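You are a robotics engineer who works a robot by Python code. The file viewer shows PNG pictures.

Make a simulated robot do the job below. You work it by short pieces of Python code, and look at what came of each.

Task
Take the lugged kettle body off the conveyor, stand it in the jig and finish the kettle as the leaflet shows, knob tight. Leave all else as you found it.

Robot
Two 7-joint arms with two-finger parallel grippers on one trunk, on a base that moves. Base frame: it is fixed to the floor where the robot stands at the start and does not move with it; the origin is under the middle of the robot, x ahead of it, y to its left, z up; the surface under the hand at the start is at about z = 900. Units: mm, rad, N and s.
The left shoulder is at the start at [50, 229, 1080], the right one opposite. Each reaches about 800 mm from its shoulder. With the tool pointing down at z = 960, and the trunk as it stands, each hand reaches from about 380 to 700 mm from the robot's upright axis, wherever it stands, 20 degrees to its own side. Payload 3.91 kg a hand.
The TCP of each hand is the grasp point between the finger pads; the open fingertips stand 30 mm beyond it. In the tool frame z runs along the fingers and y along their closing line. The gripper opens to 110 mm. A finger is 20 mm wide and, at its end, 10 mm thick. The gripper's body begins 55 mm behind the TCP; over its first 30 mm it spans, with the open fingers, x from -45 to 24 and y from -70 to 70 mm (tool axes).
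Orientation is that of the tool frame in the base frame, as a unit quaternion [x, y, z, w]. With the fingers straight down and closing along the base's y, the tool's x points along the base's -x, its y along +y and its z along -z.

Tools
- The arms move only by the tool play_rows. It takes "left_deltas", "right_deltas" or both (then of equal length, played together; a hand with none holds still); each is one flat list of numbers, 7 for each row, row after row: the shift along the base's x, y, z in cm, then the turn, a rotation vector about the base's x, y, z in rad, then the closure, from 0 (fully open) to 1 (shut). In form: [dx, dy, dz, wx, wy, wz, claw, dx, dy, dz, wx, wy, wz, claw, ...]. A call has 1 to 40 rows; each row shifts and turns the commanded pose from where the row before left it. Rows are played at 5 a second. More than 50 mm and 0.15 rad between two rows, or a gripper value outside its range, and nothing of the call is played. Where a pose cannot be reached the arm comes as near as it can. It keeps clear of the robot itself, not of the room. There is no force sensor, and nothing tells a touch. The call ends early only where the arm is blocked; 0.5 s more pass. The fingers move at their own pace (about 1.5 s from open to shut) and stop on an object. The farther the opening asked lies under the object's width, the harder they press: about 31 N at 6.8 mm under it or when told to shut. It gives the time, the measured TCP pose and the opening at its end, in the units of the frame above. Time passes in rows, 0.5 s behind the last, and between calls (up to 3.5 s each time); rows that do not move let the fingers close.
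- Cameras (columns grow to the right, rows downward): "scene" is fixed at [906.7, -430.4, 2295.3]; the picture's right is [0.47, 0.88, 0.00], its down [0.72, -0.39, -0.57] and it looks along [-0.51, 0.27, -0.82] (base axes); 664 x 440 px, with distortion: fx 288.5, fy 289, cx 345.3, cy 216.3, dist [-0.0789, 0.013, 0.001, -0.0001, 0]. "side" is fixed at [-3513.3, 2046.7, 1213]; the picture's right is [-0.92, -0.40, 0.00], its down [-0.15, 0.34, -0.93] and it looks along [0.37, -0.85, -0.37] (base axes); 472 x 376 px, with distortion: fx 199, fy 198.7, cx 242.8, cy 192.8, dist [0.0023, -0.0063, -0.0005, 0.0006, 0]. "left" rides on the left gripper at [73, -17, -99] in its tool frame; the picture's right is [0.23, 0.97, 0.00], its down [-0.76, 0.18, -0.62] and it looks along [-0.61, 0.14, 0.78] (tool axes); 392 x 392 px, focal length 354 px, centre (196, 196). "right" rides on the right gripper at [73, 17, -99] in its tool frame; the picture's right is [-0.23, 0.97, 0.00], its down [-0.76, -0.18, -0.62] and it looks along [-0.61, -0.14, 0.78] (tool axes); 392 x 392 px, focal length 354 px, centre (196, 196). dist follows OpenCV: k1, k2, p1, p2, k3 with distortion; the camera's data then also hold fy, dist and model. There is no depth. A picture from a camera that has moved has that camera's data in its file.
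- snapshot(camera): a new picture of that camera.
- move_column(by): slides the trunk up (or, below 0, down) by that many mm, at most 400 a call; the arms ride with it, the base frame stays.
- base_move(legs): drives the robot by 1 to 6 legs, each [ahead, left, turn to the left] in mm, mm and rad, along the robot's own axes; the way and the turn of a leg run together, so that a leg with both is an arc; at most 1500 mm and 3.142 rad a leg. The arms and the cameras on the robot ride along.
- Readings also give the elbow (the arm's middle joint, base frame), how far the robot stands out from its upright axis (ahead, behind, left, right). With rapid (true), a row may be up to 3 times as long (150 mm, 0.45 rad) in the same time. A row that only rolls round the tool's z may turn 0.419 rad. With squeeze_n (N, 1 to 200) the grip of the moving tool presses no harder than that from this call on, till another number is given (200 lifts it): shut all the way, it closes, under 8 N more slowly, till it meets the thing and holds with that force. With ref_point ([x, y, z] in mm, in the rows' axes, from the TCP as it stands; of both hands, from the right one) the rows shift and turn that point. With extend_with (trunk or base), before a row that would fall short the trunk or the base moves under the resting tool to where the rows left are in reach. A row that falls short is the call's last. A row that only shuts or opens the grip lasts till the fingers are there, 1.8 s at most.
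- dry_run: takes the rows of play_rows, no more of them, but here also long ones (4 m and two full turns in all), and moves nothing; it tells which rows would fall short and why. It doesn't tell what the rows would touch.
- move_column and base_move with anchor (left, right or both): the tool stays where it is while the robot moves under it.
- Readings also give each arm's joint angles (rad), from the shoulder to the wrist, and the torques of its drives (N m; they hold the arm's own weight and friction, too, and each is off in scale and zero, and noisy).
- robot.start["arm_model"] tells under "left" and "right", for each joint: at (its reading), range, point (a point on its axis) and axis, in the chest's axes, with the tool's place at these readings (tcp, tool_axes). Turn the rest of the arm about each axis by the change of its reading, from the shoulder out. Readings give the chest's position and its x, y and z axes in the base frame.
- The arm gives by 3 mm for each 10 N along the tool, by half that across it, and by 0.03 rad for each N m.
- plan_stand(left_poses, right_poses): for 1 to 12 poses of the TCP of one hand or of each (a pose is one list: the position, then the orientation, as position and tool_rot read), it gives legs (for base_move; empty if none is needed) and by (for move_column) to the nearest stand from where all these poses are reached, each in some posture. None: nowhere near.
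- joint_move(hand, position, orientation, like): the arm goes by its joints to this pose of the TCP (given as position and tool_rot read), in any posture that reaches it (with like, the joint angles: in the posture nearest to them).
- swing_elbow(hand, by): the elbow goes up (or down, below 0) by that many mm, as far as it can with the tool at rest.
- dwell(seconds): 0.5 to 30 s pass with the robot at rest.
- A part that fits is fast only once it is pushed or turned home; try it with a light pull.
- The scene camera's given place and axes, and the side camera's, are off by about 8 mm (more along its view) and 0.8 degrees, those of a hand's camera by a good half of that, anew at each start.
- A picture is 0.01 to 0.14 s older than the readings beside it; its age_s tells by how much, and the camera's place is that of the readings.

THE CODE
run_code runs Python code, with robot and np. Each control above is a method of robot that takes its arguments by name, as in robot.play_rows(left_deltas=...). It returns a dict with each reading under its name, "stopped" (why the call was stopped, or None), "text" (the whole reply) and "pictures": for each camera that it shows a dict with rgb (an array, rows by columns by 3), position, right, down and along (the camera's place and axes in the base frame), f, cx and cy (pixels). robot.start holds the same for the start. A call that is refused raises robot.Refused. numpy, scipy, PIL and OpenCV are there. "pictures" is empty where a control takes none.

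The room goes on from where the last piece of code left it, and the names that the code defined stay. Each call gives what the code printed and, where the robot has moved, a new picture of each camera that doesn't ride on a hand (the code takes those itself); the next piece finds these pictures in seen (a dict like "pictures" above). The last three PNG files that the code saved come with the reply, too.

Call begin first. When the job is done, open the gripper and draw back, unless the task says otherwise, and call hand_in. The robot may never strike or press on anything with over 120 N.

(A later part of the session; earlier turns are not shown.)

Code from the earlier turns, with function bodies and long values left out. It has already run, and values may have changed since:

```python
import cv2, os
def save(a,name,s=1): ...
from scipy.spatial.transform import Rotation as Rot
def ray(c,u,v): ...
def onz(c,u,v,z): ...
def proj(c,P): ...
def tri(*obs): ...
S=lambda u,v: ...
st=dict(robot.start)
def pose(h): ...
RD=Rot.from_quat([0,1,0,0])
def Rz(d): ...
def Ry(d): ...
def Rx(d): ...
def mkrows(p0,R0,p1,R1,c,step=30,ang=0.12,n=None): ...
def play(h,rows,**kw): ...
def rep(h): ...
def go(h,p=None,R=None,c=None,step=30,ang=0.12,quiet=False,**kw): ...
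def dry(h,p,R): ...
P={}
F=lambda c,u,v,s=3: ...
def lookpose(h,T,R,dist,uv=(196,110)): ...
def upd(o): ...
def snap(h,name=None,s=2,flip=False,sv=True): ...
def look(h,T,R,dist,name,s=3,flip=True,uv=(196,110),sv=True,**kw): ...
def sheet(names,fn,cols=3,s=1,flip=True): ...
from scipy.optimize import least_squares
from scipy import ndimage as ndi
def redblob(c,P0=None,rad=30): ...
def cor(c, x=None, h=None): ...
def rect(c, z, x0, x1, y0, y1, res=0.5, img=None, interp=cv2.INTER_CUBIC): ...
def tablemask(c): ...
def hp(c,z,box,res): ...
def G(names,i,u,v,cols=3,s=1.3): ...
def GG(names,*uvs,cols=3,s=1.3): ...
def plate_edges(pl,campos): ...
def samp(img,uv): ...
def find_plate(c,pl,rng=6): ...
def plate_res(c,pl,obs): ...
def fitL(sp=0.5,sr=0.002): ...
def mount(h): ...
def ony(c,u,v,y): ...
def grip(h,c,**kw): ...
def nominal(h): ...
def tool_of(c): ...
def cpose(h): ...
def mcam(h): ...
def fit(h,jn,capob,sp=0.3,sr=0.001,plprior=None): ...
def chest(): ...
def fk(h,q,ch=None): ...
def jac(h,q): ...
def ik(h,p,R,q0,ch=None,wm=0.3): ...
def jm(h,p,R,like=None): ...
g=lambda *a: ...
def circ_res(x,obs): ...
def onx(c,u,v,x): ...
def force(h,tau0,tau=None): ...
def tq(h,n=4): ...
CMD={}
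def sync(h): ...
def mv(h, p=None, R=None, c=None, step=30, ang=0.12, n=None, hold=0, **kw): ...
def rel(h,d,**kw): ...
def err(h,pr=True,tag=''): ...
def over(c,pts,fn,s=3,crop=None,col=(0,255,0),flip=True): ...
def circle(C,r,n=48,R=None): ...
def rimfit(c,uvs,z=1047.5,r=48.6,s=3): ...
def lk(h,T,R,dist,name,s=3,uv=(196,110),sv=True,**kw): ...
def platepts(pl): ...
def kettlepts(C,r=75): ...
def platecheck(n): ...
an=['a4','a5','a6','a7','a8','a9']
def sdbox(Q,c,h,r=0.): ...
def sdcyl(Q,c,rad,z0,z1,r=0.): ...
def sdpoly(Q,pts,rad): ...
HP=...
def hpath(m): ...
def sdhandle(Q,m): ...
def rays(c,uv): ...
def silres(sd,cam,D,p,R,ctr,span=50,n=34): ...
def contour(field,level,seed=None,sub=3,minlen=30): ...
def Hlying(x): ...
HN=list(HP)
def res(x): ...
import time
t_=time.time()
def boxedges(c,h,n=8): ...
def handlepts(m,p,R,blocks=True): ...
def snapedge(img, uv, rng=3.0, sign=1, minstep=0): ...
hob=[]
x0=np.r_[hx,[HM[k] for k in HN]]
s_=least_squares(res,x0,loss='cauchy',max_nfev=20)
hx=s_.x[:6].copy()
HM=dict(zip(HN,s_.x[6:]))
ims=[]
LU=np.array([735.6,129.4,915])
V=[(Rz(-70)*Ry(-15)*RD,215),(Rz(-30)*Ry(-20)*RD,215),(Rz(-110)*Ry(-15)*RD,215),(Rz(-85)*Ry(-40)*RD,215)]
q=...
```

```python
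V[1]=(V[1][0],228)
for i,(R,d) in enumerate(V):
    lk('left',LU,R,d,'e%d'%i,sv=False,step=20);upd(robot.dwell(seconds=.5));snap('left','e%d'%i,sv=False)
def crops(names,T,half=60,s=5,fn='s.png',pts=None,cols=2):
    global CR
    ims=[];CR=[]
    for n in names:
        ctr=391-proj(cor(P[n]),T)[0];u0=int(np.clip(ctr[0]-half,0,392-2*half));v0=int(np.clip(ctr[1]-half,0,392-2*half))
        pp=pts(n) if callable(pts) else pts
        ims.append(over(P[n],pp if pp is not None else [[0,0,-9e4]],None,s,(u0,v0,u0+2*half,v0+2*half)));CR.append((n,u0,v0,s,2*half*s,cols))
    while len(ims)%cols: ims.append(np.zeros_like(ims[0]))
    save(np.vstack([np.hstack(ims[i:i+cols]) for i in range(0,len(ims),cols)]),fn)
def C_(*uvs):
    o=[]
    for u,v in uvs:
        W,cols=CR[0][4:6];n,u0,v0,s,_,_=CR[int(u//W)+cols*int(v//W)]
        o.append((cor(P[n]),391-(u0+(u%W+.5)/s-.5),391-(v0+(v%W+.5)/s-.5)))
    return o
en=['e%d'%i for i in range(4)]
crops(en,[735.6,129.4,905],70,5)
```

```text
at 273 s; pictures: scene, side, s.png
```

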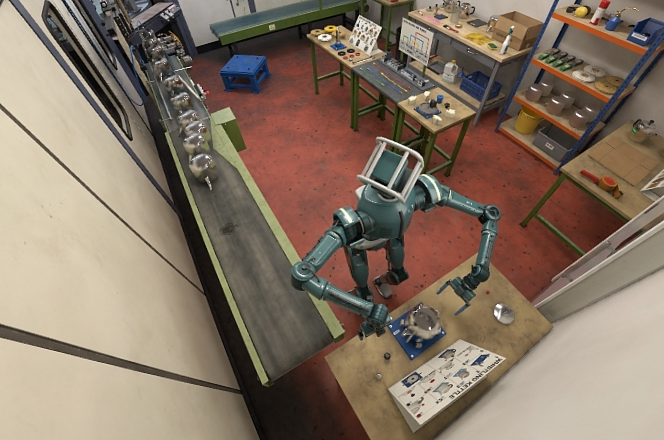

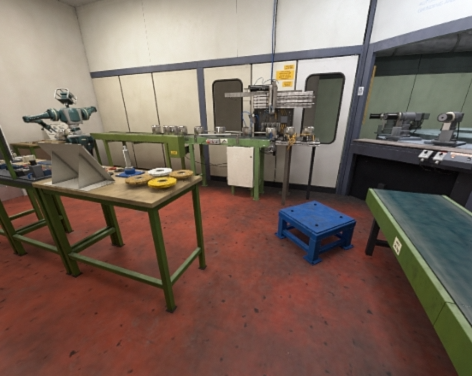

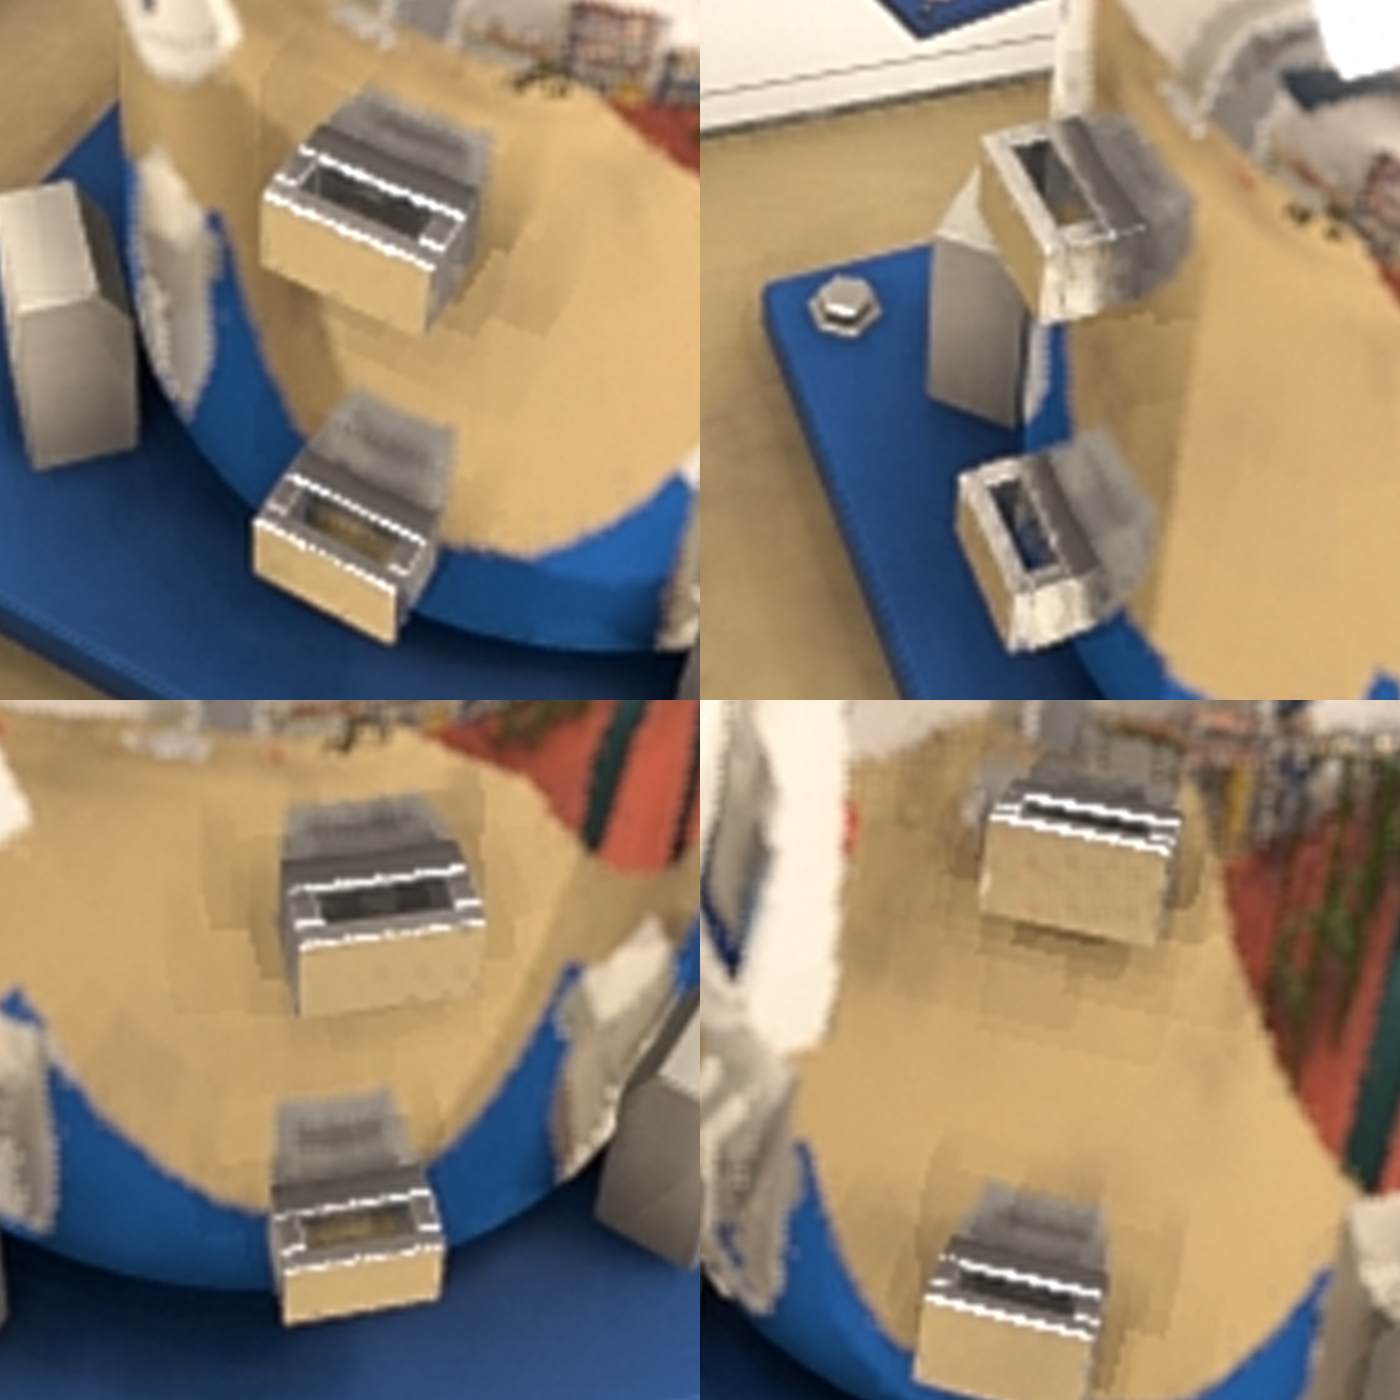

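```python
pts={'U slot':((370,200),(1052,184),(385,898),(1088,817)),
'U top far':((266,196),(979,138),(300,948),(990,819)),
'U top near':((434,268),(1045,256),(484,922),(1170,855)),
'U bot far':((261,259),(300,1016),(978,912)),
'U bot near':((423,334),(1038,321),(1157,946)),
'L slot':((350,533),(1024,524),(355,1227),(1015,1292)),
'L top far':((255,519),(959,478),(280,1263),(922,1300)),
'L top near':((397,592),(1015,596),(443,1241),(1094,1338)),
'L bot far':((252,570),(283,1326),(913,1378)),
'L bot near':((392,644),(1009,652),(440,1297))}
LG={}
for k,v in pts.items():
    LG[k],e=tri(*C_(*v));print(k,LG[k],e)
rimob=[F(cor(P['d2']),u,v) for u,v in ((327,510),(400,428),(520,405),(620,430),(654,485),(590,567),(460,590),(370,570))]+[F(cor(P['d1']),u,v) for u,v in ((150,622),(260,600),(340,610),(374,650),(320,728),(220,777))]+[F(cor(P['d0']),u,v) for u,v in ((230,822),(250,865),(200,945),(100,1020))]
s_=least_squares(circ_res,[742,47,980,49],args=(rimob,));print(s_.x,s_.fun)
```

```text
U slot [734.3  132.31 936.  ] [0.57 0.36 0.14 0.93]
U top far [744.22 138.17 935.65] [0.73 0.21 0.16 0.81]
U top near [723.89 136.37 935.52] [0.63 0.48 0.05 0.81]
U bot far [744.25 138.28 924.85] [0.5  0.46 0.61]
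U bot near [723.99 136.58 924.95] [0.41 0.21 0.47]
L slot [734.42 132.17 874.21] [1.47 0.25 0.45 1.26]
L top far [744.75 137.62 874.18] [0.5  0.79 0.77 0.7 ]
L top near [723.86 136.56 875.14] [0.54 0.11 0.18 0.67]
L bot far [744.37 139.1  864.47] [0.69 0.48 0.62]
L bot near [723.33 137.05 863.76] [0.29 0.27 0.28]
[742.02  47.34 980.38  47.38] [ 1.42 -2.35 -3.88 -0.83  0.47  1.69  0.33  1.62  3.25  2.37  1.02 -0.72 -0.93 -0.13 -2.43 -1.44 -0.41  0.95]
at 273 s; pictures: none, as the robot has not moved
```

```python
SLOT=np.array([734.4,132.4,935.7]);KY=4.6
hx[5]=-4.3
hp_,hR_=Hlying(hx)
bar=hp_+hR_.apply([0,HM['R'],-18.5]);print('bar',bar)
Rp=Rz(hx[3])*Ry(10)*RD
tz=Rp.apply([0,0,1]);Pp=bar-tz*((852.7-bar[2])/np.cos(np.radians(10)));print(Pp,tz)
print(ik('left',Pp,Rp,np.array(st['left_joint angles'])))
mv('left',[680,300,1020],Rz(-50)*RD)
mv('left',Pp-tz*110,Rp,c=1-25/110)
mv('left',Pp-tz*35,Rp,step=15,hold=2);err('left');rep('left')
c=snap('left','h0',3,True);over(c,handlepts(HM,hp_,hR_),'h0.png');
```

```text
bar [675.28 517.76 827.76]
[679.15 515.68 852.7 ] [-0.15  0.08 -0.98]
(array([ 1.17,  1.05, -1.6 ,  1.44,  1.4 , -1.35, -0.06]), np.float64(0.0003483842422065856), np.float64(0.6581102493887305))
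 left at [683.96 511.97 889.13] err [-0.54 -0.83  1.96] deg [ 0.01 -0.   -0.36] w 25.3 tq [11.85, 1.29, 5.29, 0.73, 0.07, -0.26, -0.01]
left p [683.1 511.9 889.2] x [-0.86  0.47  0.17] y [0.48 0.88 0.  ] z [-0.15  0.08 -0.98] w 25.3 q [ 1.45  1.07 -1.86  1.5   1.53 -1.34 -0.04] t 278.9
at 279 s; pictures: scene, side, h0.png
```

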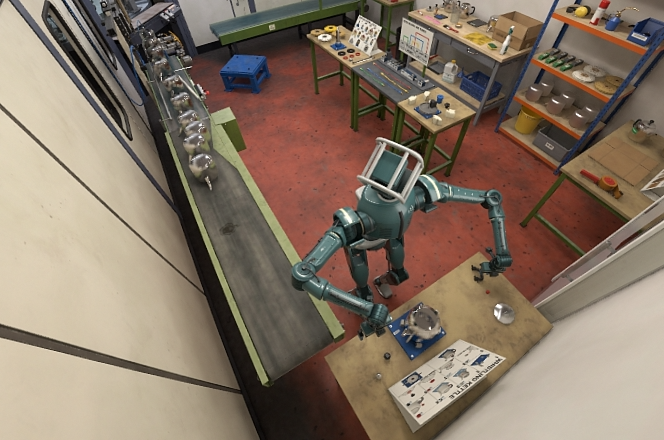

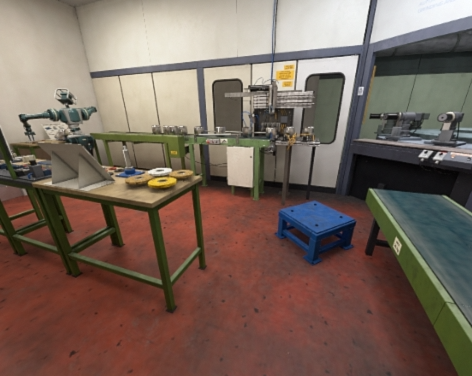

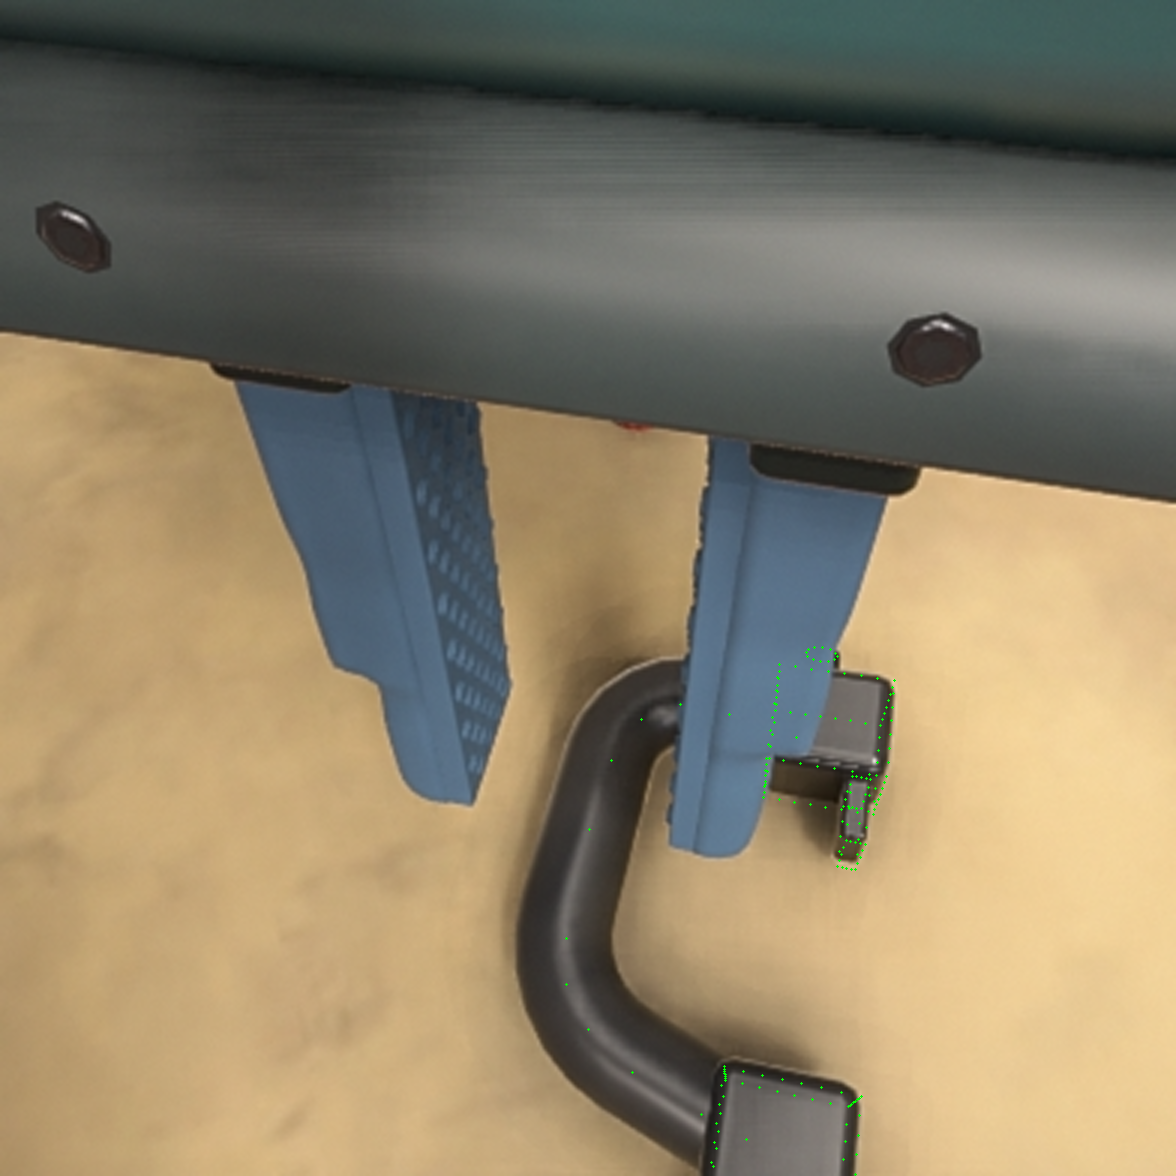

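```python
def servo(h,p,R=None,tol=0.6,it=3,step=10,gain=0.8):
    # brings the measured pose to p, R; the offset found is folded into the kept command
    mv(h,p,R,step=step,hold=1)
    for i in range(it):
        e,w=err(h,False)
        if np.abs(e).max()<tol and np.abs(w).max()<.3:break
        p1,R1_=CMD[h];CMD[h]=[p1+gain*e,Rot.from_rotvec(np.radians(w)*gain)*R1_];mv(h,p1,R1_,hold=1)
    return err(h)
servo('left',Pp-tz*12,Rp)
t0=np.array(st['left_joint torques'])
mv('left',Pp,Rp,step=4,hold=1);err('left');print(force('left',t0))
snap('left','h1',2,True)
grip('left',1);err('left');print(force('left',t0))
snap('left','h2',2,True)
```

```text
left at [680.49 514.89 864.54] err [-0.5   0.2   0.03] deg [0.01 0.09 0.09] w 25.3 tq [11.2, 2.29, 4.99, 0.66, 0.03, -0.18, -0.01]
 left at [679.38 515.75 852.7 ] err [0.23 0.07 0.  ] deg [-0.07  0.04  0.1 ] w 25.3 tq [11.07, 1.12, 5.11, 0.32, -0.01, -0.17, -0.01]
[-0.28  0.04  0.08]
left width 14.8
 left at [679.42 515.65 852.73] err [ 0.27 -0.02  0.03] deg [-0.08  0.02  0.1 ] w 14.8 tq [11.2, 2.17, 4.8, 0.62, 0.05, -0.26, -0.02]
[ 0.41 -0.07 -0.01]
at 283 s; pictures: scene, side, h1.png, h2.png
```

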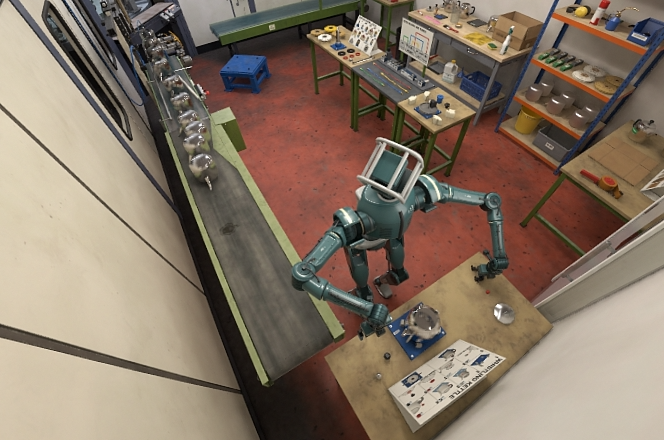

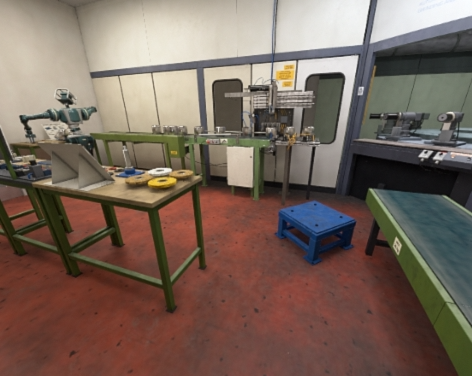

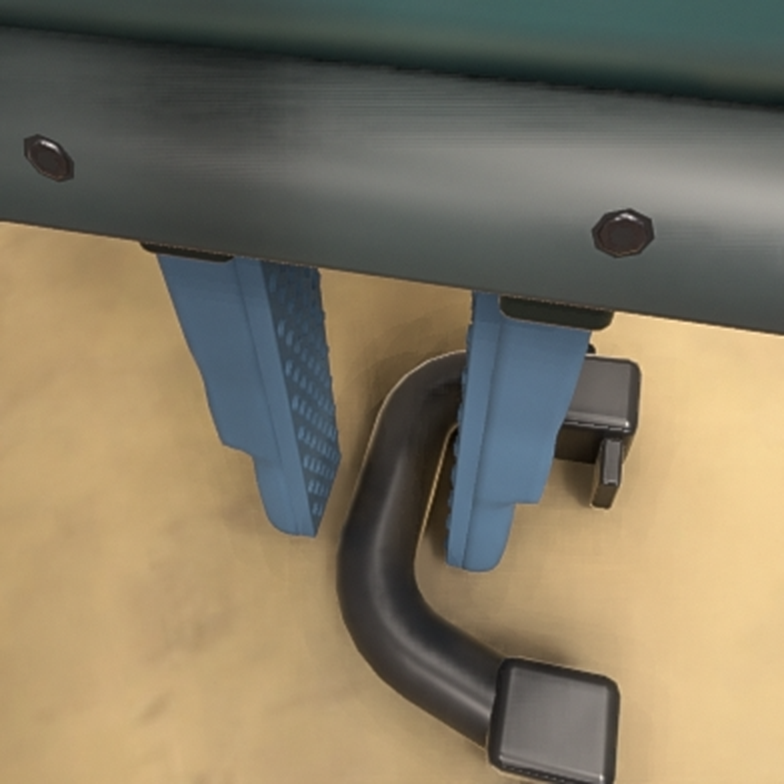

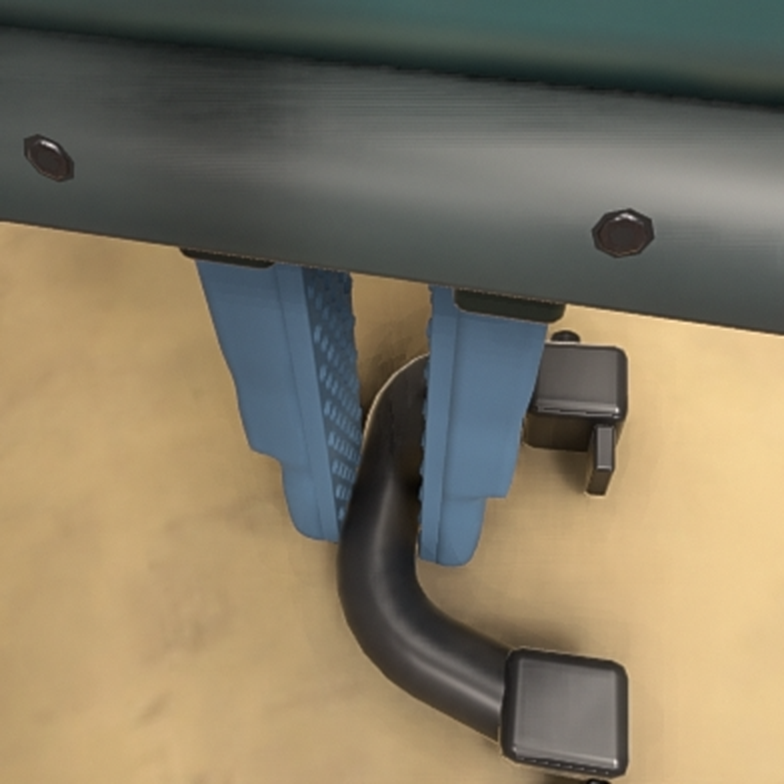

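```python
rel('left',[0,0,40],step=10,hold=1);snap('left','h3',2,True)
rel('left',[0,-60,100],step=25)
Rh=Rz(KY)*Ry(-80)*RD
for bx,by,cz in ((237,111,1220),(120,111,1220),(120,111,1120),(80,60,1120),(80,160,1120),(50,60,1050),(150,0,1100)):
    ch=(np.array([bx,by,cz],float),np.eye(3))
    print(bx,by,cz)
    for p in ([708,172,922],[690,250,1020]):
        q,e,m=ik('left',p,Rh,np.array(st['left_joint angles']),ch);print('   ',q,round(e,1),round(m,2),fk('left',q,ch)[2][3])
```

```text
237 111 1220
    [ 0.36  0.36 -1.15  1.85 -0.89 -1.28  1.42] 0.0 0.66 [398.29 431.11 944.62]
    [ 0.23  0.52 -0.85  2.27 -0.68 -1.28  1.1 ] 0.0 0.24 [363.15 481.98 954.36]
120 111 1220
    [ 0.76  0.32 -1.35  1.48 -0.61 -1.19  1.64] 0.0 0.72 [ 381.34  418.09 1006.09]
    [ 0.79  0.61 -1.19  1.9  -0.41 -1.25  1.42] 0.0 0.61 [ 364.57  501.34 1039.36]
120 111 1120
    [ 0.82  0.34 -1.19  1.72 -0.46 -1.3   1.36] 0.0 0.71 [393.77 427.34 922.97]
    [ 0.97  0.61 -1.1   2.03 -0.17 -1.38  1.25] 0.0 0.48 [392.2  504.01 977.71]
80 60 1120
    [ 0.96  0.48 -1.29  1.64 -0.34 -1.18  1.49] 0.0 0.83 [366.44 414.54 962.35]
    [ 1.14  0.77 -1.26  1.92 -0.06 -1.2   1.38] 0.0 0.6 [ 347.2   490.54 1026.59]
80 160 1120
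    [ 1.02  0.19 -1.36  1.45 -0.36 -1.28  1.5 ] 0.0 0.59 [394.31 429.4  961.8 ]
    [ 1.09  0.45 -1.21  1.81 -0.16 -1.36  1.3 ] 0.0 0.64 [388.59 506.59 994.21]
50 60 1050
    [ 1.15  0.47 -1.3   1.61 -0.15 -1.18  1.41] 0.0 0.83 [362.81 411.92 938.9 ]
    [ 1.36  0.73 -1.29  1.82  0.14 -1.18  1.31] 0.0 0.7 [ 339.1   481.98 1004.07]
150 0 1100
    [ 0.82  0.74 -1.18  2.01 -0.34 -1.25  1.42] 0.0 0.5 [382.43 423.2  940.24]
    [ 1.15  1.08 -1.26  2.22  0.01 -1.2   1.44] 0.0 0.29 [ 350.74  493.61 1038.51]
at 286 s; pictures: scene, side, h3.png
```

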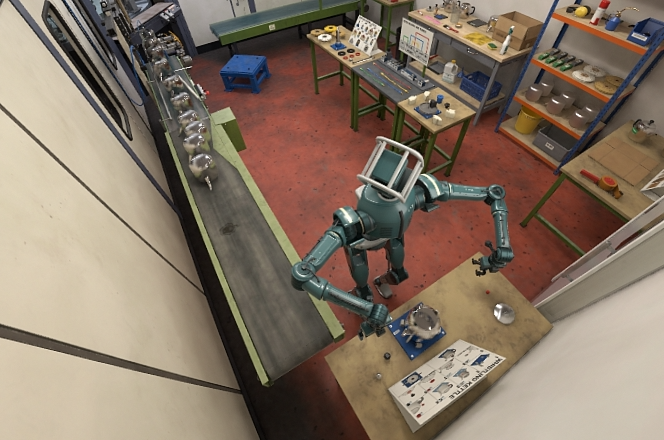

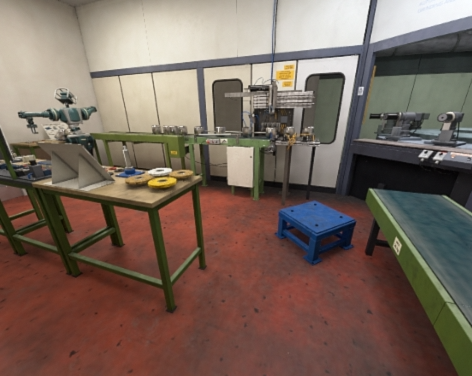

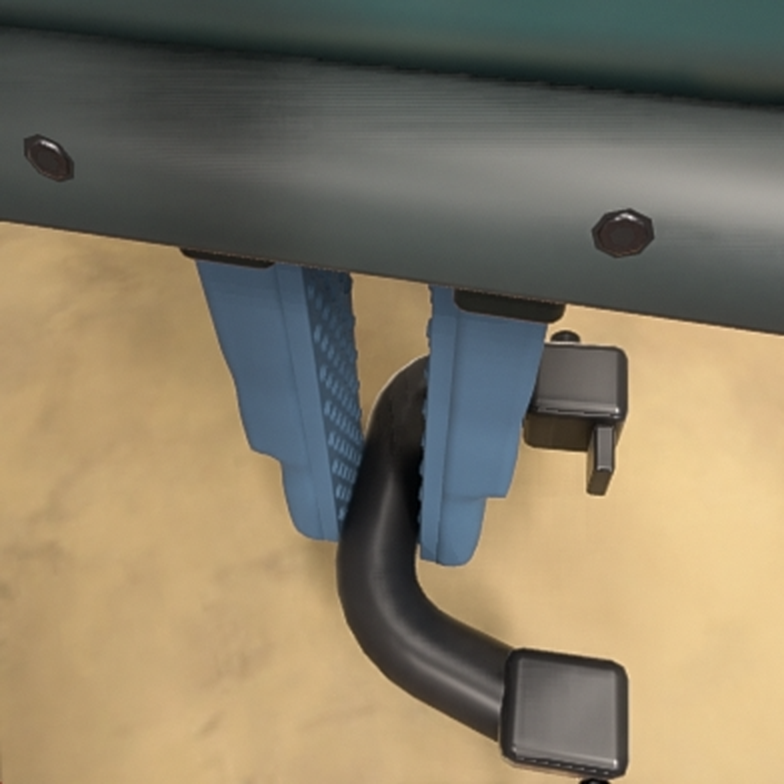

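```python
rel('left',[0,-40,40])
upd(robot.base_move(legs=[[-80,0,0]]));sync('left');sync('right');print(st['robot x, y, heading'])
mv('left',[700,290,1060],Rh,step=25,ang=.1,hold=2);rep('left');print(st['left_elbow'])
pL,RL=cpose('left')
# handle pose in the tool frame, first guess from the pick
Ht=[Rp.inv().apply(hp_-Pp),Rp.inv()*hR_];print(Ht[0],Ht[1].as_matrix())
Hc=pL+RL.apply(Ht[0]+Ht[1].apply([0,10,-30]));print(Hc)
V=[(Rz(94)*Ry(-45)*RD,260),(Rz(60)*Ry(-45)*RD,260),(Rz(120)*Ry(-35)*RD,260)]
q=np.array(st['right_joint angles'])
for R,d in V:
    p=lookpose('right',Hc,R,d);q,e,m=ik('right',p,R,q);print(p,q,round(e,1),round(m,2),'tips',p+R.apply([[0,65,30],[0,-65,30]]).round())
snap('left','h4',2,True);
```

```text
[160.6, 112.2, -0.007]
left p [ 699.5  290.  1060.3] x [-0.17 -0.02 -0.99] y [-0.08  1.   -0.  ] z [ 0.98  0.08 -0.17] w 14.7 q [ 1.27  0.84 -1.69  2.11 -0.21 -1.37  1.73] t 292.2
[421.5, 555.3, 1152.8]
[-17.68 -41.66  19.03] [[-0.17 -0.01 -0.98]
 [-0.07  1.   -0.  ]
 [ 0.98  0.07 -0.17]]
[ 725.39  260.21 1043.35]
[ 726.47  139.02 1115.27] [ 1.43  0.26 -1.19  1.08  1.89 -1.29 -0.9 ] 0.0 0.66 tips [[ 660.47  156.02 1094.27]
 [ 789.47  165.02 1094.27]]
[ 658.52  159.13 1115.27] [ 1.38  0.42 -1.26  1.77  1.25 -1.07  0.27] 0.0 0.75 tips [[ 612.52  210.13 1094.27]
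 [ 725.52  145.13 1094.27]]
[ 772.32  164.17 1135.18] [ 1.65 -0.24 -1.08  0.13  1.72 -1.68 -1.63] 29.2 0.1 tips [[ 707.32  146.17 1110.18]
 [ 820.32  211.17 1110.18]]
at 292 s; pictures: scene, side, h4.png
```

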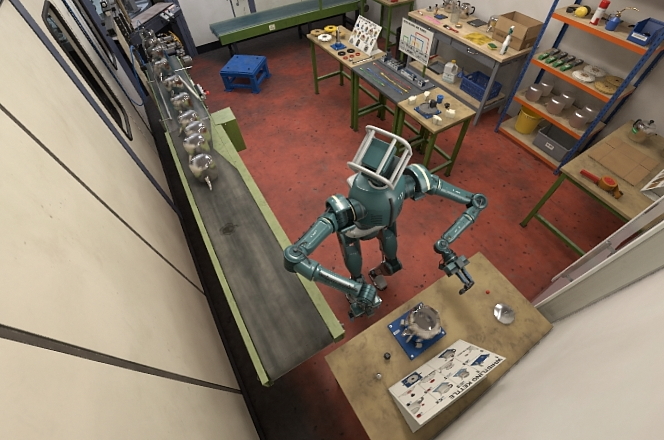

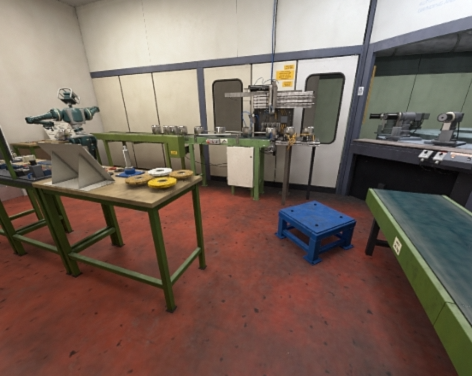

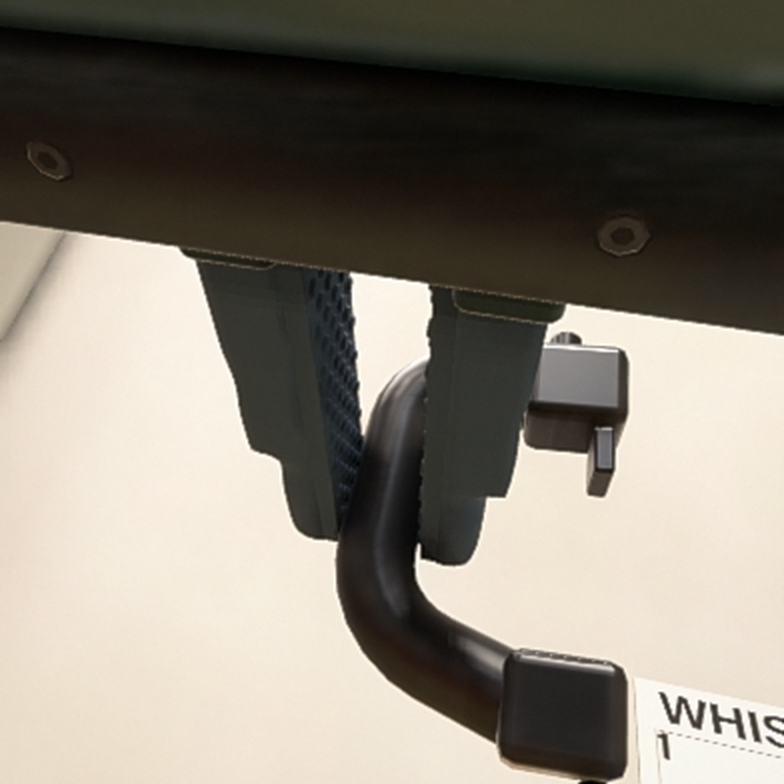

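```python
mv('right',[680,-60,1130],Rz(50)*Ry(-20)*RD)
Rr=Rz(94)*Ry(-50)*RD
lk('right',Hc+[0,0,-5],Rr,250,'i0',sv=False,step=20);rep('right')
def shot(n):
    upd(robot.dwell(seconds=.5));c=snap('right',n,sv=False);c['L']=cpose('left')
shot('i0')
mv('left',[700,290,1060],Rz(-40)*Rh,hold=1);shot('i1')
mv('left',[700,295,1060],Rz(20)*Rh,hold=1);shot('i2')
mv('left',[700,290,1060],Rh,hold=1)
crops(['i0','i1','i2'],Hc+[0,0,-5],85,3,cols=3)
```

```text
right p [ 726.9  144.  1096.4] x [ 0.04 -0.64 -0.77] y [-1.   -0.08  0.01] z [-0.06  0.77 -0.64] w 109.9 q [ 1.5   0.3  -1.45  1.07  2.19 -1.11 -1.04] t 296.9
at 304 s; pictures: scene, side, s.png
```

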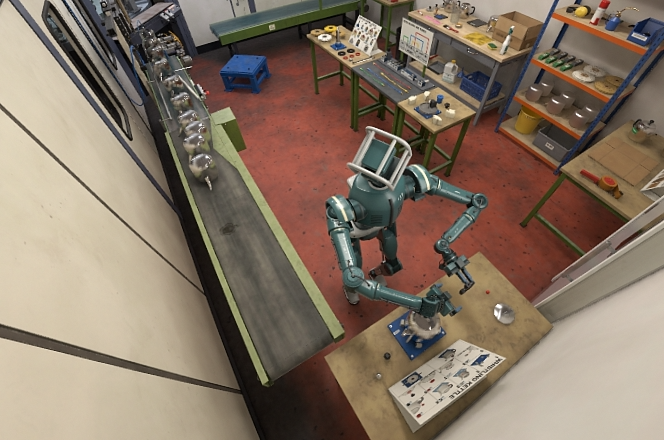

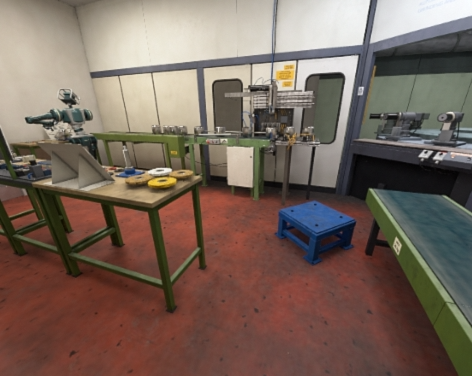

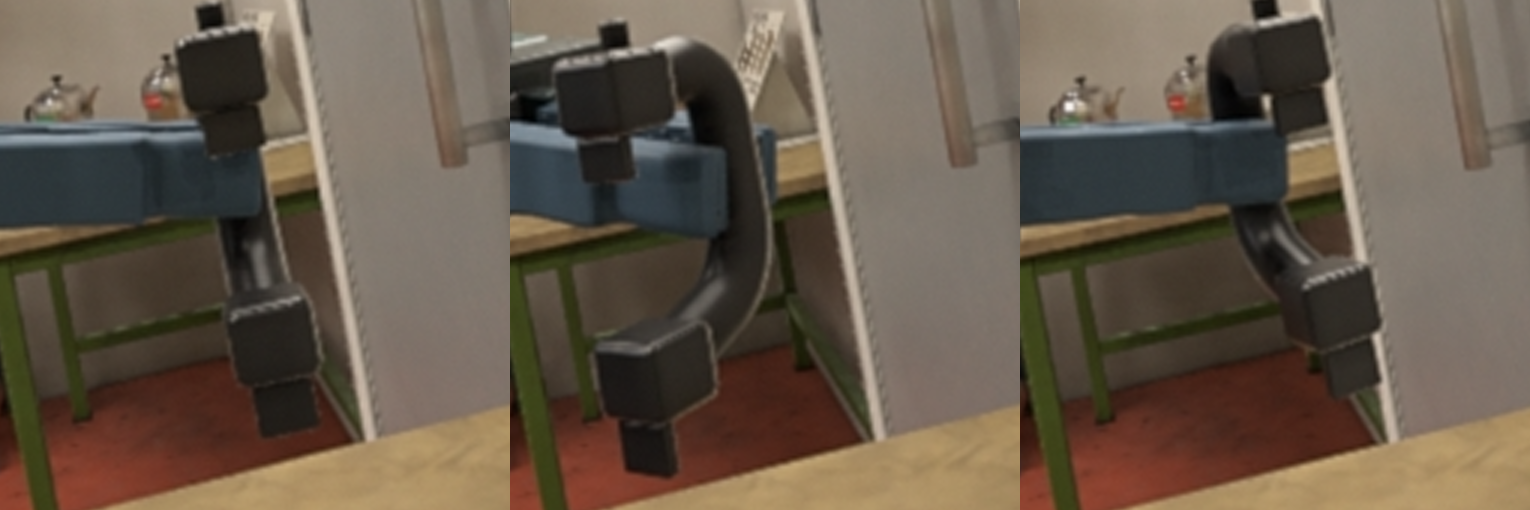

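```python
def tocam_tool(c,L):
    p,R=L;Ri=R.inv();d=dict(c);d['position']=Ri.apply(c['position']-p)
    for k in('right','down','along'):d[k]=Ri.apply(c[k])
    return d
mLc=cor(mcam('left'))
a=P['h4']['rgb'].astype(float);lum=a.mean(2)
cs,_=cv2.findContours((cv2.resize(lum.astype(np.float32),None,fx=4,fy=4,interpolation=cv2.INTER_CUBIC)<170).astype(np.uint8),cv2.RETR_LIST,cv2.CHAIN_APPROX_NONE)
uv=(max(cs,key=len)[:,0][::8]+.5)/4-.5;uv=snapedge(lum,uv,1.6,1,15)
fl=(391-uv)*2
keep=((fl[:,1]>548)&(fl[:,0]<415)&(fl[:,0]>330))|((fl[:,1]>575)&(fl[:,1]<775)&(fl[:,0]>330)&(fl[:,0]<633))|((fl[:,0]>548)&(fl[:,0]<640)&(fl[:,1]>328)&(fl[:,1]<500))|((fl[:,0]>528)&(fl[:,0]<560)&(fl[:,1]>440)&(fl[:,1]<460))|((fl[:,0]>368)&(fl[:,0]<420)&(fl[:,1]>355)&(fl[:,1]<430))
uvL=uv[keep];print(len(uvL))
picks={'i0':[(237,151),(206,138),(262,127),(290,433),(256,412),(317,405),(179,75),(266,65),(232,345),(317,335)],
       'i1':[(610,182),(581,163),(634,160),(652,477),(622,450),(678,452),(558,95),(600,385),(613,21),(600,36),(627,34),(766,170)],
       'i2':[(1302,130),(1325,108),(1357,393),(1376,365),(1327,50),(1376,292),(1208,80),(1248,250)]}
rob=[]
for n,v in picks.items():
    o=C_(*v);uv_=np.array([x[1:] for x in o]);ct=tocam_tool(o[0][0],P[n]['L']);rob.append((n,ct,uv_,rays(ct,uv_)))
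def Hin(x): return Ht[0]+x[:3],Rot.from_rotvec(np.radians(x[3:6]))*Ht[1]
def res2(x):
    m=dict(zip(HN,x[12:]));sd=lambda Q:sdhandle(Q,m);p,R=Hin(x[:6]);pl_,Rl_=Hlying(x[6:12])
    r_=[silres(sd,mLc['position'],rays(mLc,uvL),p,R,[0,12,-25],40,21)/.15]
    r_+=[silres(sd,c['position'],D,p,R,[0,12,-25],40,21)/.3 for n,c,uv,D in rob]
    r_+=[silres(sd,c['position'],D[::2],pl_,Rl_,[0,12,-25],30,16)/.5 for n,c,uv,D in hob]
    return np.concatenate(r_+[(x[12:]-x00[12:])/2,[(x[8]-m['bt']-821)/.5]])
x00=np.r_[0,0,0,0,0,0,hx,[HM[k] for k in HN]]
s_=least_squares(res2,x00,loss='soft_l1',max_nfev=8);s_=least_squares(res2,s_.x,loss='cauchy',max_nfev=15)
HM2=dict(zip(HN,s_.x[12:]));print(s_.x[:12],{k:round(float(v),1) for k,v in HM2.items()})
print('left res',np.abs(s_.fun[:len(uvL)]).mean()*.15,'right',s_.fun[len(uvL):len(uvL)+30]*.3)
Ht2=Hin(s_.x[:6]);print(Ht2[0],Ht2[1].as_matrix())
def hw(L,H=None):
    H=H or Ht2;return L[0]+L[1].apply(H[0]),L[1]*H[1]
crops(['i0','i1','i2'],Hc+[0,0,-5],85,4,cols=3,pts=lambda n:handlepts(HM2,*hw(P[n]['L'])))
over(P['h4'],handlepts(HM2,*hw(tool_of(P['h4']))),'s2.png',5,(150,140,330,392));
```

```text
265
[ -1.55   1.92   0.24  -0.46   1.94  -2.79 671.79 472.69 830.89 -28.14   0.13  -4.32] {'br': 9.3, 'bt': 8.7, 'bu': 8.5, 'bc': 5.3, 'S': 61.9, 'tt': 1.8, 'tw': 6.8, 'L1': 10.1, 'L2': 12.1, 'pr': 2.0, 'pl': 7.6, 'pc': 7.4, 'tr': 7.5, 'R': 41.5, 'u0': 8.4, 'u1': -13.5, 'u2': -30.2, 'u3': -53.3, 'k0': 22.2, 'k1': 18.2, 'd0': 2.4, 'e0': 7.3, 'd1': 2.8, 'e1': 8.1}
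left res 0.14086163006627683 right [-6.03 -1.33 -1.31 -0.37 -1.12  1.2   2.29 -0.41 -0.34  1.56  1.85  0.71 -1.08  1.98 -0.28  0.2   1.36  0.21 -0.96  2.29 -0.35  1.38  0.06 -0.91  0.17  0.51
 -0.68  1.13 -0.05 -2.44]
[-19.23 -39.74  19.27] [[-0.14  0.04 -0.99]
 [-0.06  1.    0.05]
 [ 0.99  0.07 -0.14]]
at 304 s; pictures: s2.png
```

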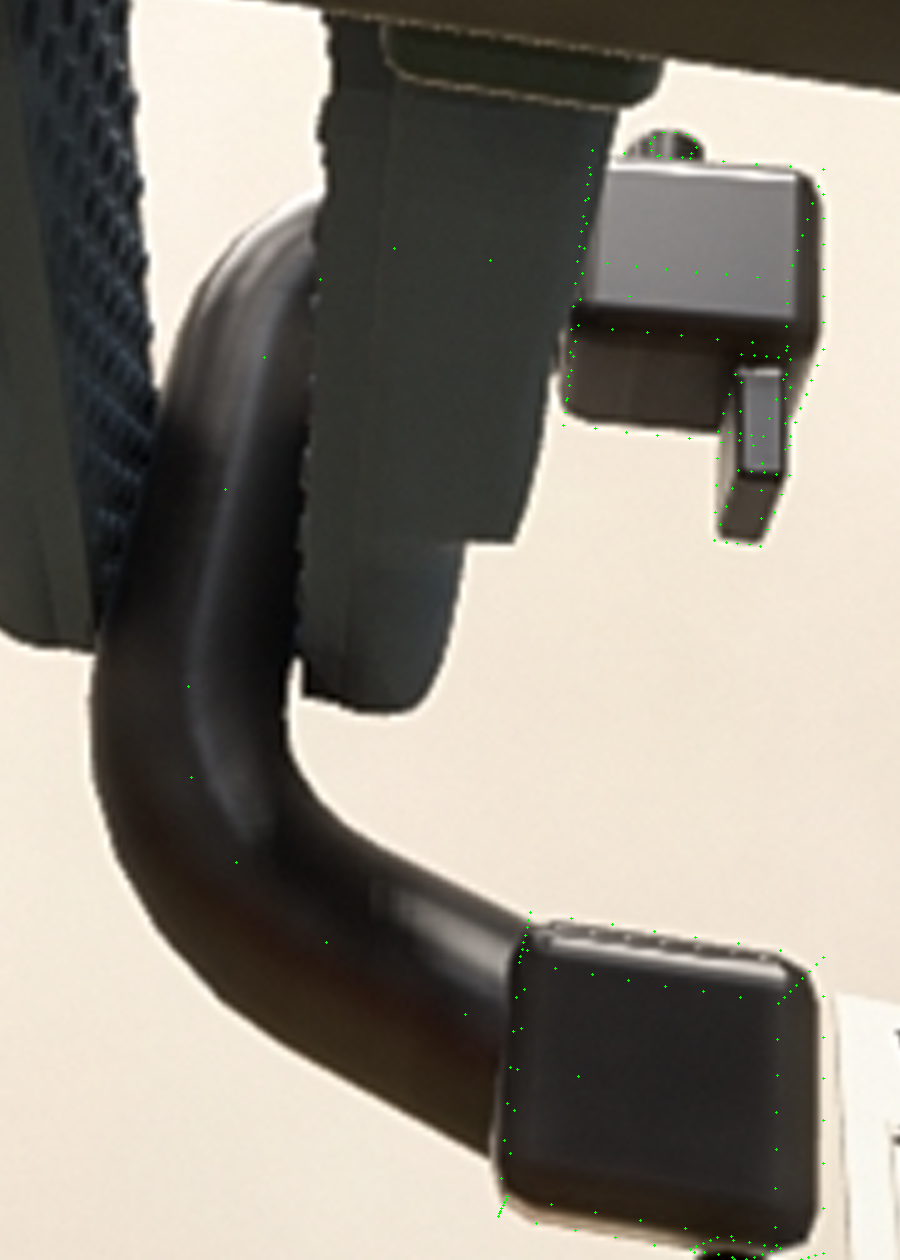

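View /workdir/runs/start0/s.png

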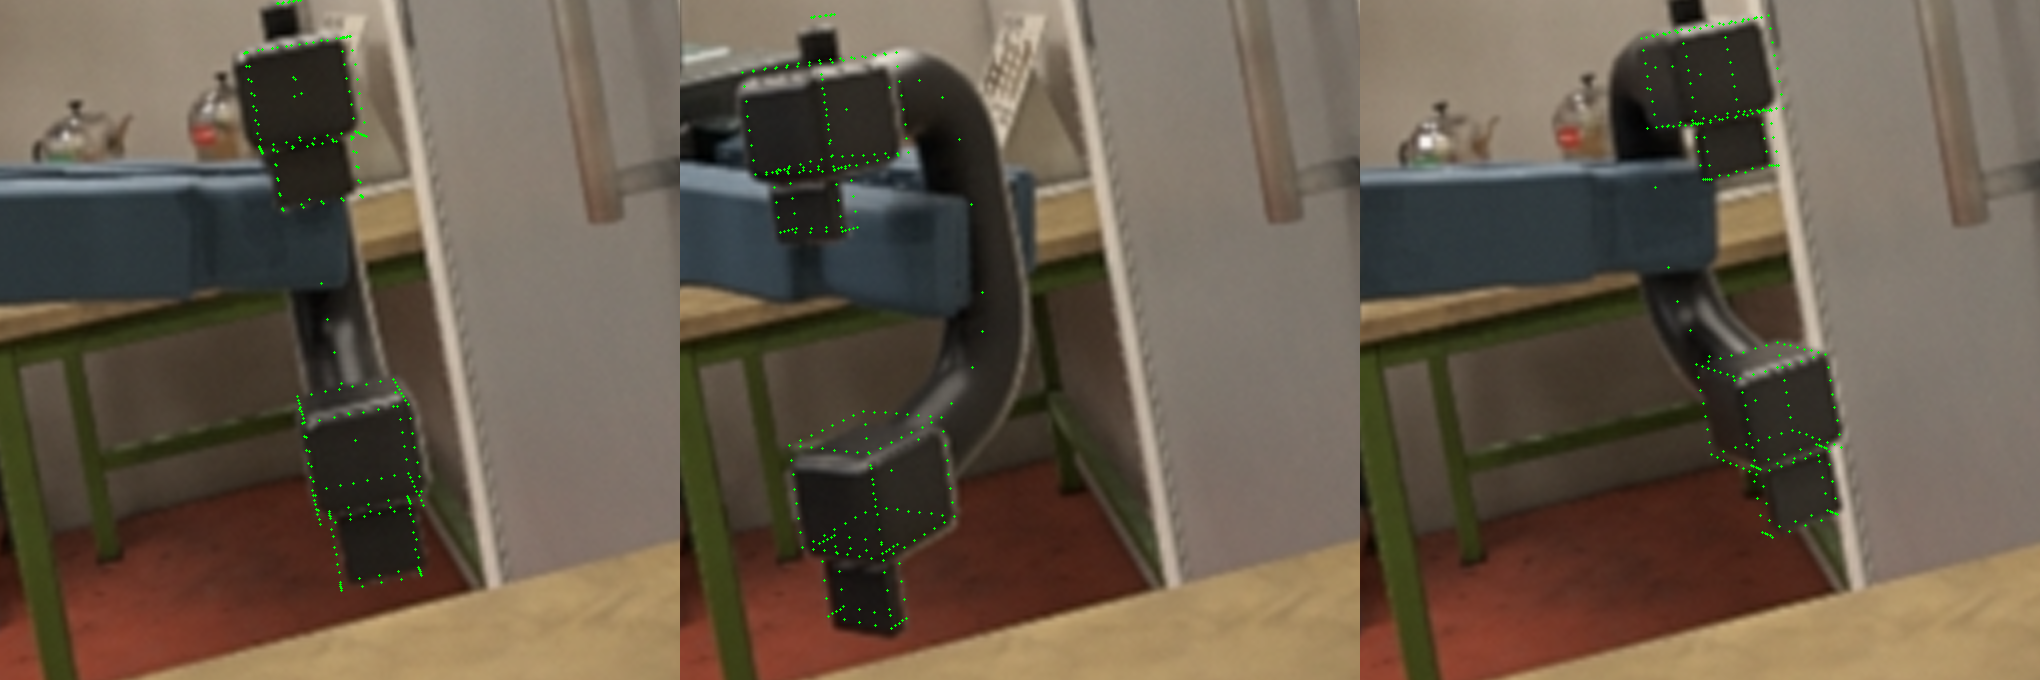

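```python
def edgepts(n,m,L,H,rng=2.5):
    # silhouette points along straight block and tongue edges, snapped to the picture
    c=cor(P[n]);p,R=hw(L,H);img=cv2.GaussianBlur(P[n]['rgb'].astype(np.float32),(0,0),.5)
    return c,p,R,img
CRs=list(CR)
picks={'i0':[(312,203),(274,180),(349,170),(381,580),(339,545),(420,540),(240,90),(354,85),(307,460),(423,450),(279,7),(262,25),(298,22),(300,141)],
       'i1':[(812,243),(775,215),(844,215),(868,635),(828,600),(903,600),(742,125),(797,510),(954,480),(818,28),(800,47),(837,45),(1021,230),(770,80),(930,545)],
       'i2':[(1738,175),(1699,150),(1767,143),(1808,524),(1771,500),(1836,487),(1769,67),(1834,390),(1610,110),(1664,335),(1735,27)]}
picks['i0'].pop()
rob=[]
for n,v in picks.items():
    o=C_(*v);uv_=np.array([x[1:] for x in o]);ct=tocam_tool(o[0][0],P[n]['L']);rob.append((n,ct,uv_,rays(ct,uv_)))
def res2(x):
    m=dict(zip(HN,x[21:]));sd=lambda Q:sdhandle(Q,m);p,R=Hin(x[:6]);pl_,Rl_=Hlying(x[6:12]);nz=x[12:21].reshape(3,3)
    r_=[silres(sd,mLc['position'],rays(mLc,uvL),p,R,[0,12,-25],40,21)/.3]
    r_+=[silres(sd,c['position']+nz[i],D,p,R,[0,12,-25],40,21)/.2 for i,(n,c,uv,D) in enumerate(rob)]
    r_+=[silres(sd,c['position'],D[::3],pl_,Rl_,[0,12,-25],30,16)/.6 for n,c,uv,D in hob]
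    return np.concatenate(r_+[(x[21:]-x00[21:])/1,[(x[8]-m['bt']-821)/.5],x[12:21]/1.0])
HM2.update(tw=6,tt=1.5,pr=3,bt=9)
x00=np.r_[s_.x[:12],np.zeros(9),[HM2[k] for k in HN]]
s_=least_squares(res2,x00,max_nfev=5,loss='soft_l1',f_scale=3);s_=least_squares(res2,s_.x,loss='soft_l1',max_nfev=15)
HM2=dict(zip(HN,s_.x[21:]));print(s_.x[:21],{k:round(float(v),1) for k,v in HM2.items()})
print('left res',np.abs(s_.fun[:len(uvL)]).mean()*.3,'right',s_.fun[len(uvL):len(uvL)+39]*.2)
Ht2=Hin(s_.x[:6]);print(Ht2[0],np.round(Ht2[1].as_matrix(),3).tolist())
for z in (-HM2['L1'],-HM2['S']-HM2['L2']):print(Ht2[0]+Ht2[1].apply([0,0,z]))
nzv=dict(zip(picks,s_.x[12:21].reshape(3,3)))
fing=np.r_[boxedges([0,-12.4,15],[9.7,5,15]),boxedges([0,12.4,15],[9.7,5,15])]
crops(['i0','i1','i2'],Hc+[0,0,-5],85,4,fn='s3.png',cols=3,pts=lambda n:np.r_[handlepts(HM2,*hw(P[n]['L'])),P[n]['L'][0]+P[n]['L'][1].apply(fing)]-P[n]['L'][1].apply(nzv[n]))
```

```text
[ -1.45   1.96   0.25  -0.19   0.57  -3.   671.62 472.76 831.   -28.24   0.08  -4.59  -0.24   0.1    1.08  -1.43   2.06  -0.52  -0.75  -1.12  -0.29] {'br': 9.4, 'bt': 9.0, 'bu': 8.4, 'bc': 5.4, 'S': 61.5, 'tt': 1.9, 'tw': 6.4, 'L1': 10.0, 'L2': 12.0, 'pr': 2.8, 'pl': 7.3, 'pc': 7.8, 'tr': 7.5, 'R': 41.6, 'u0': 8.7, 'u1': -13.8, 'u2': -30.1, 'u3': -53.0, 'k0': 22.5, 'k1': 18.6, 'd0': 2.1, 'e0': 7.1, 'd1': 2.9, 'e1': 8.2}
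left res 0.19397086965941476 right [-6.33 -2.01 -0.16 -0.07  0.06  0.56  0.18  0.48  0.07  0.99 -0.11  0.74 -0.04 -0.08 -0.08 -0.43 -0.17  0.15  0.25  0.22  0.13  0.06  0.08  0.47  0.04  1.46
 -0.03  0.39 -0.3   0.01 -0.4   0.08 -0.62 -0.02 -0.44 -0.01 -0.02 -1.67 -0.26]
[-19.13 -39.7   19.28] [[-0.167, 0.04, -0.985], [-0.063, 0.997, 0.051], [0.984, 0.07, -0.164]]
[ -9.24 -40.22  20.93]
[ 53.29 -43.45  31.31]
at 304 s; pictures: none, as the robot has not moved
```

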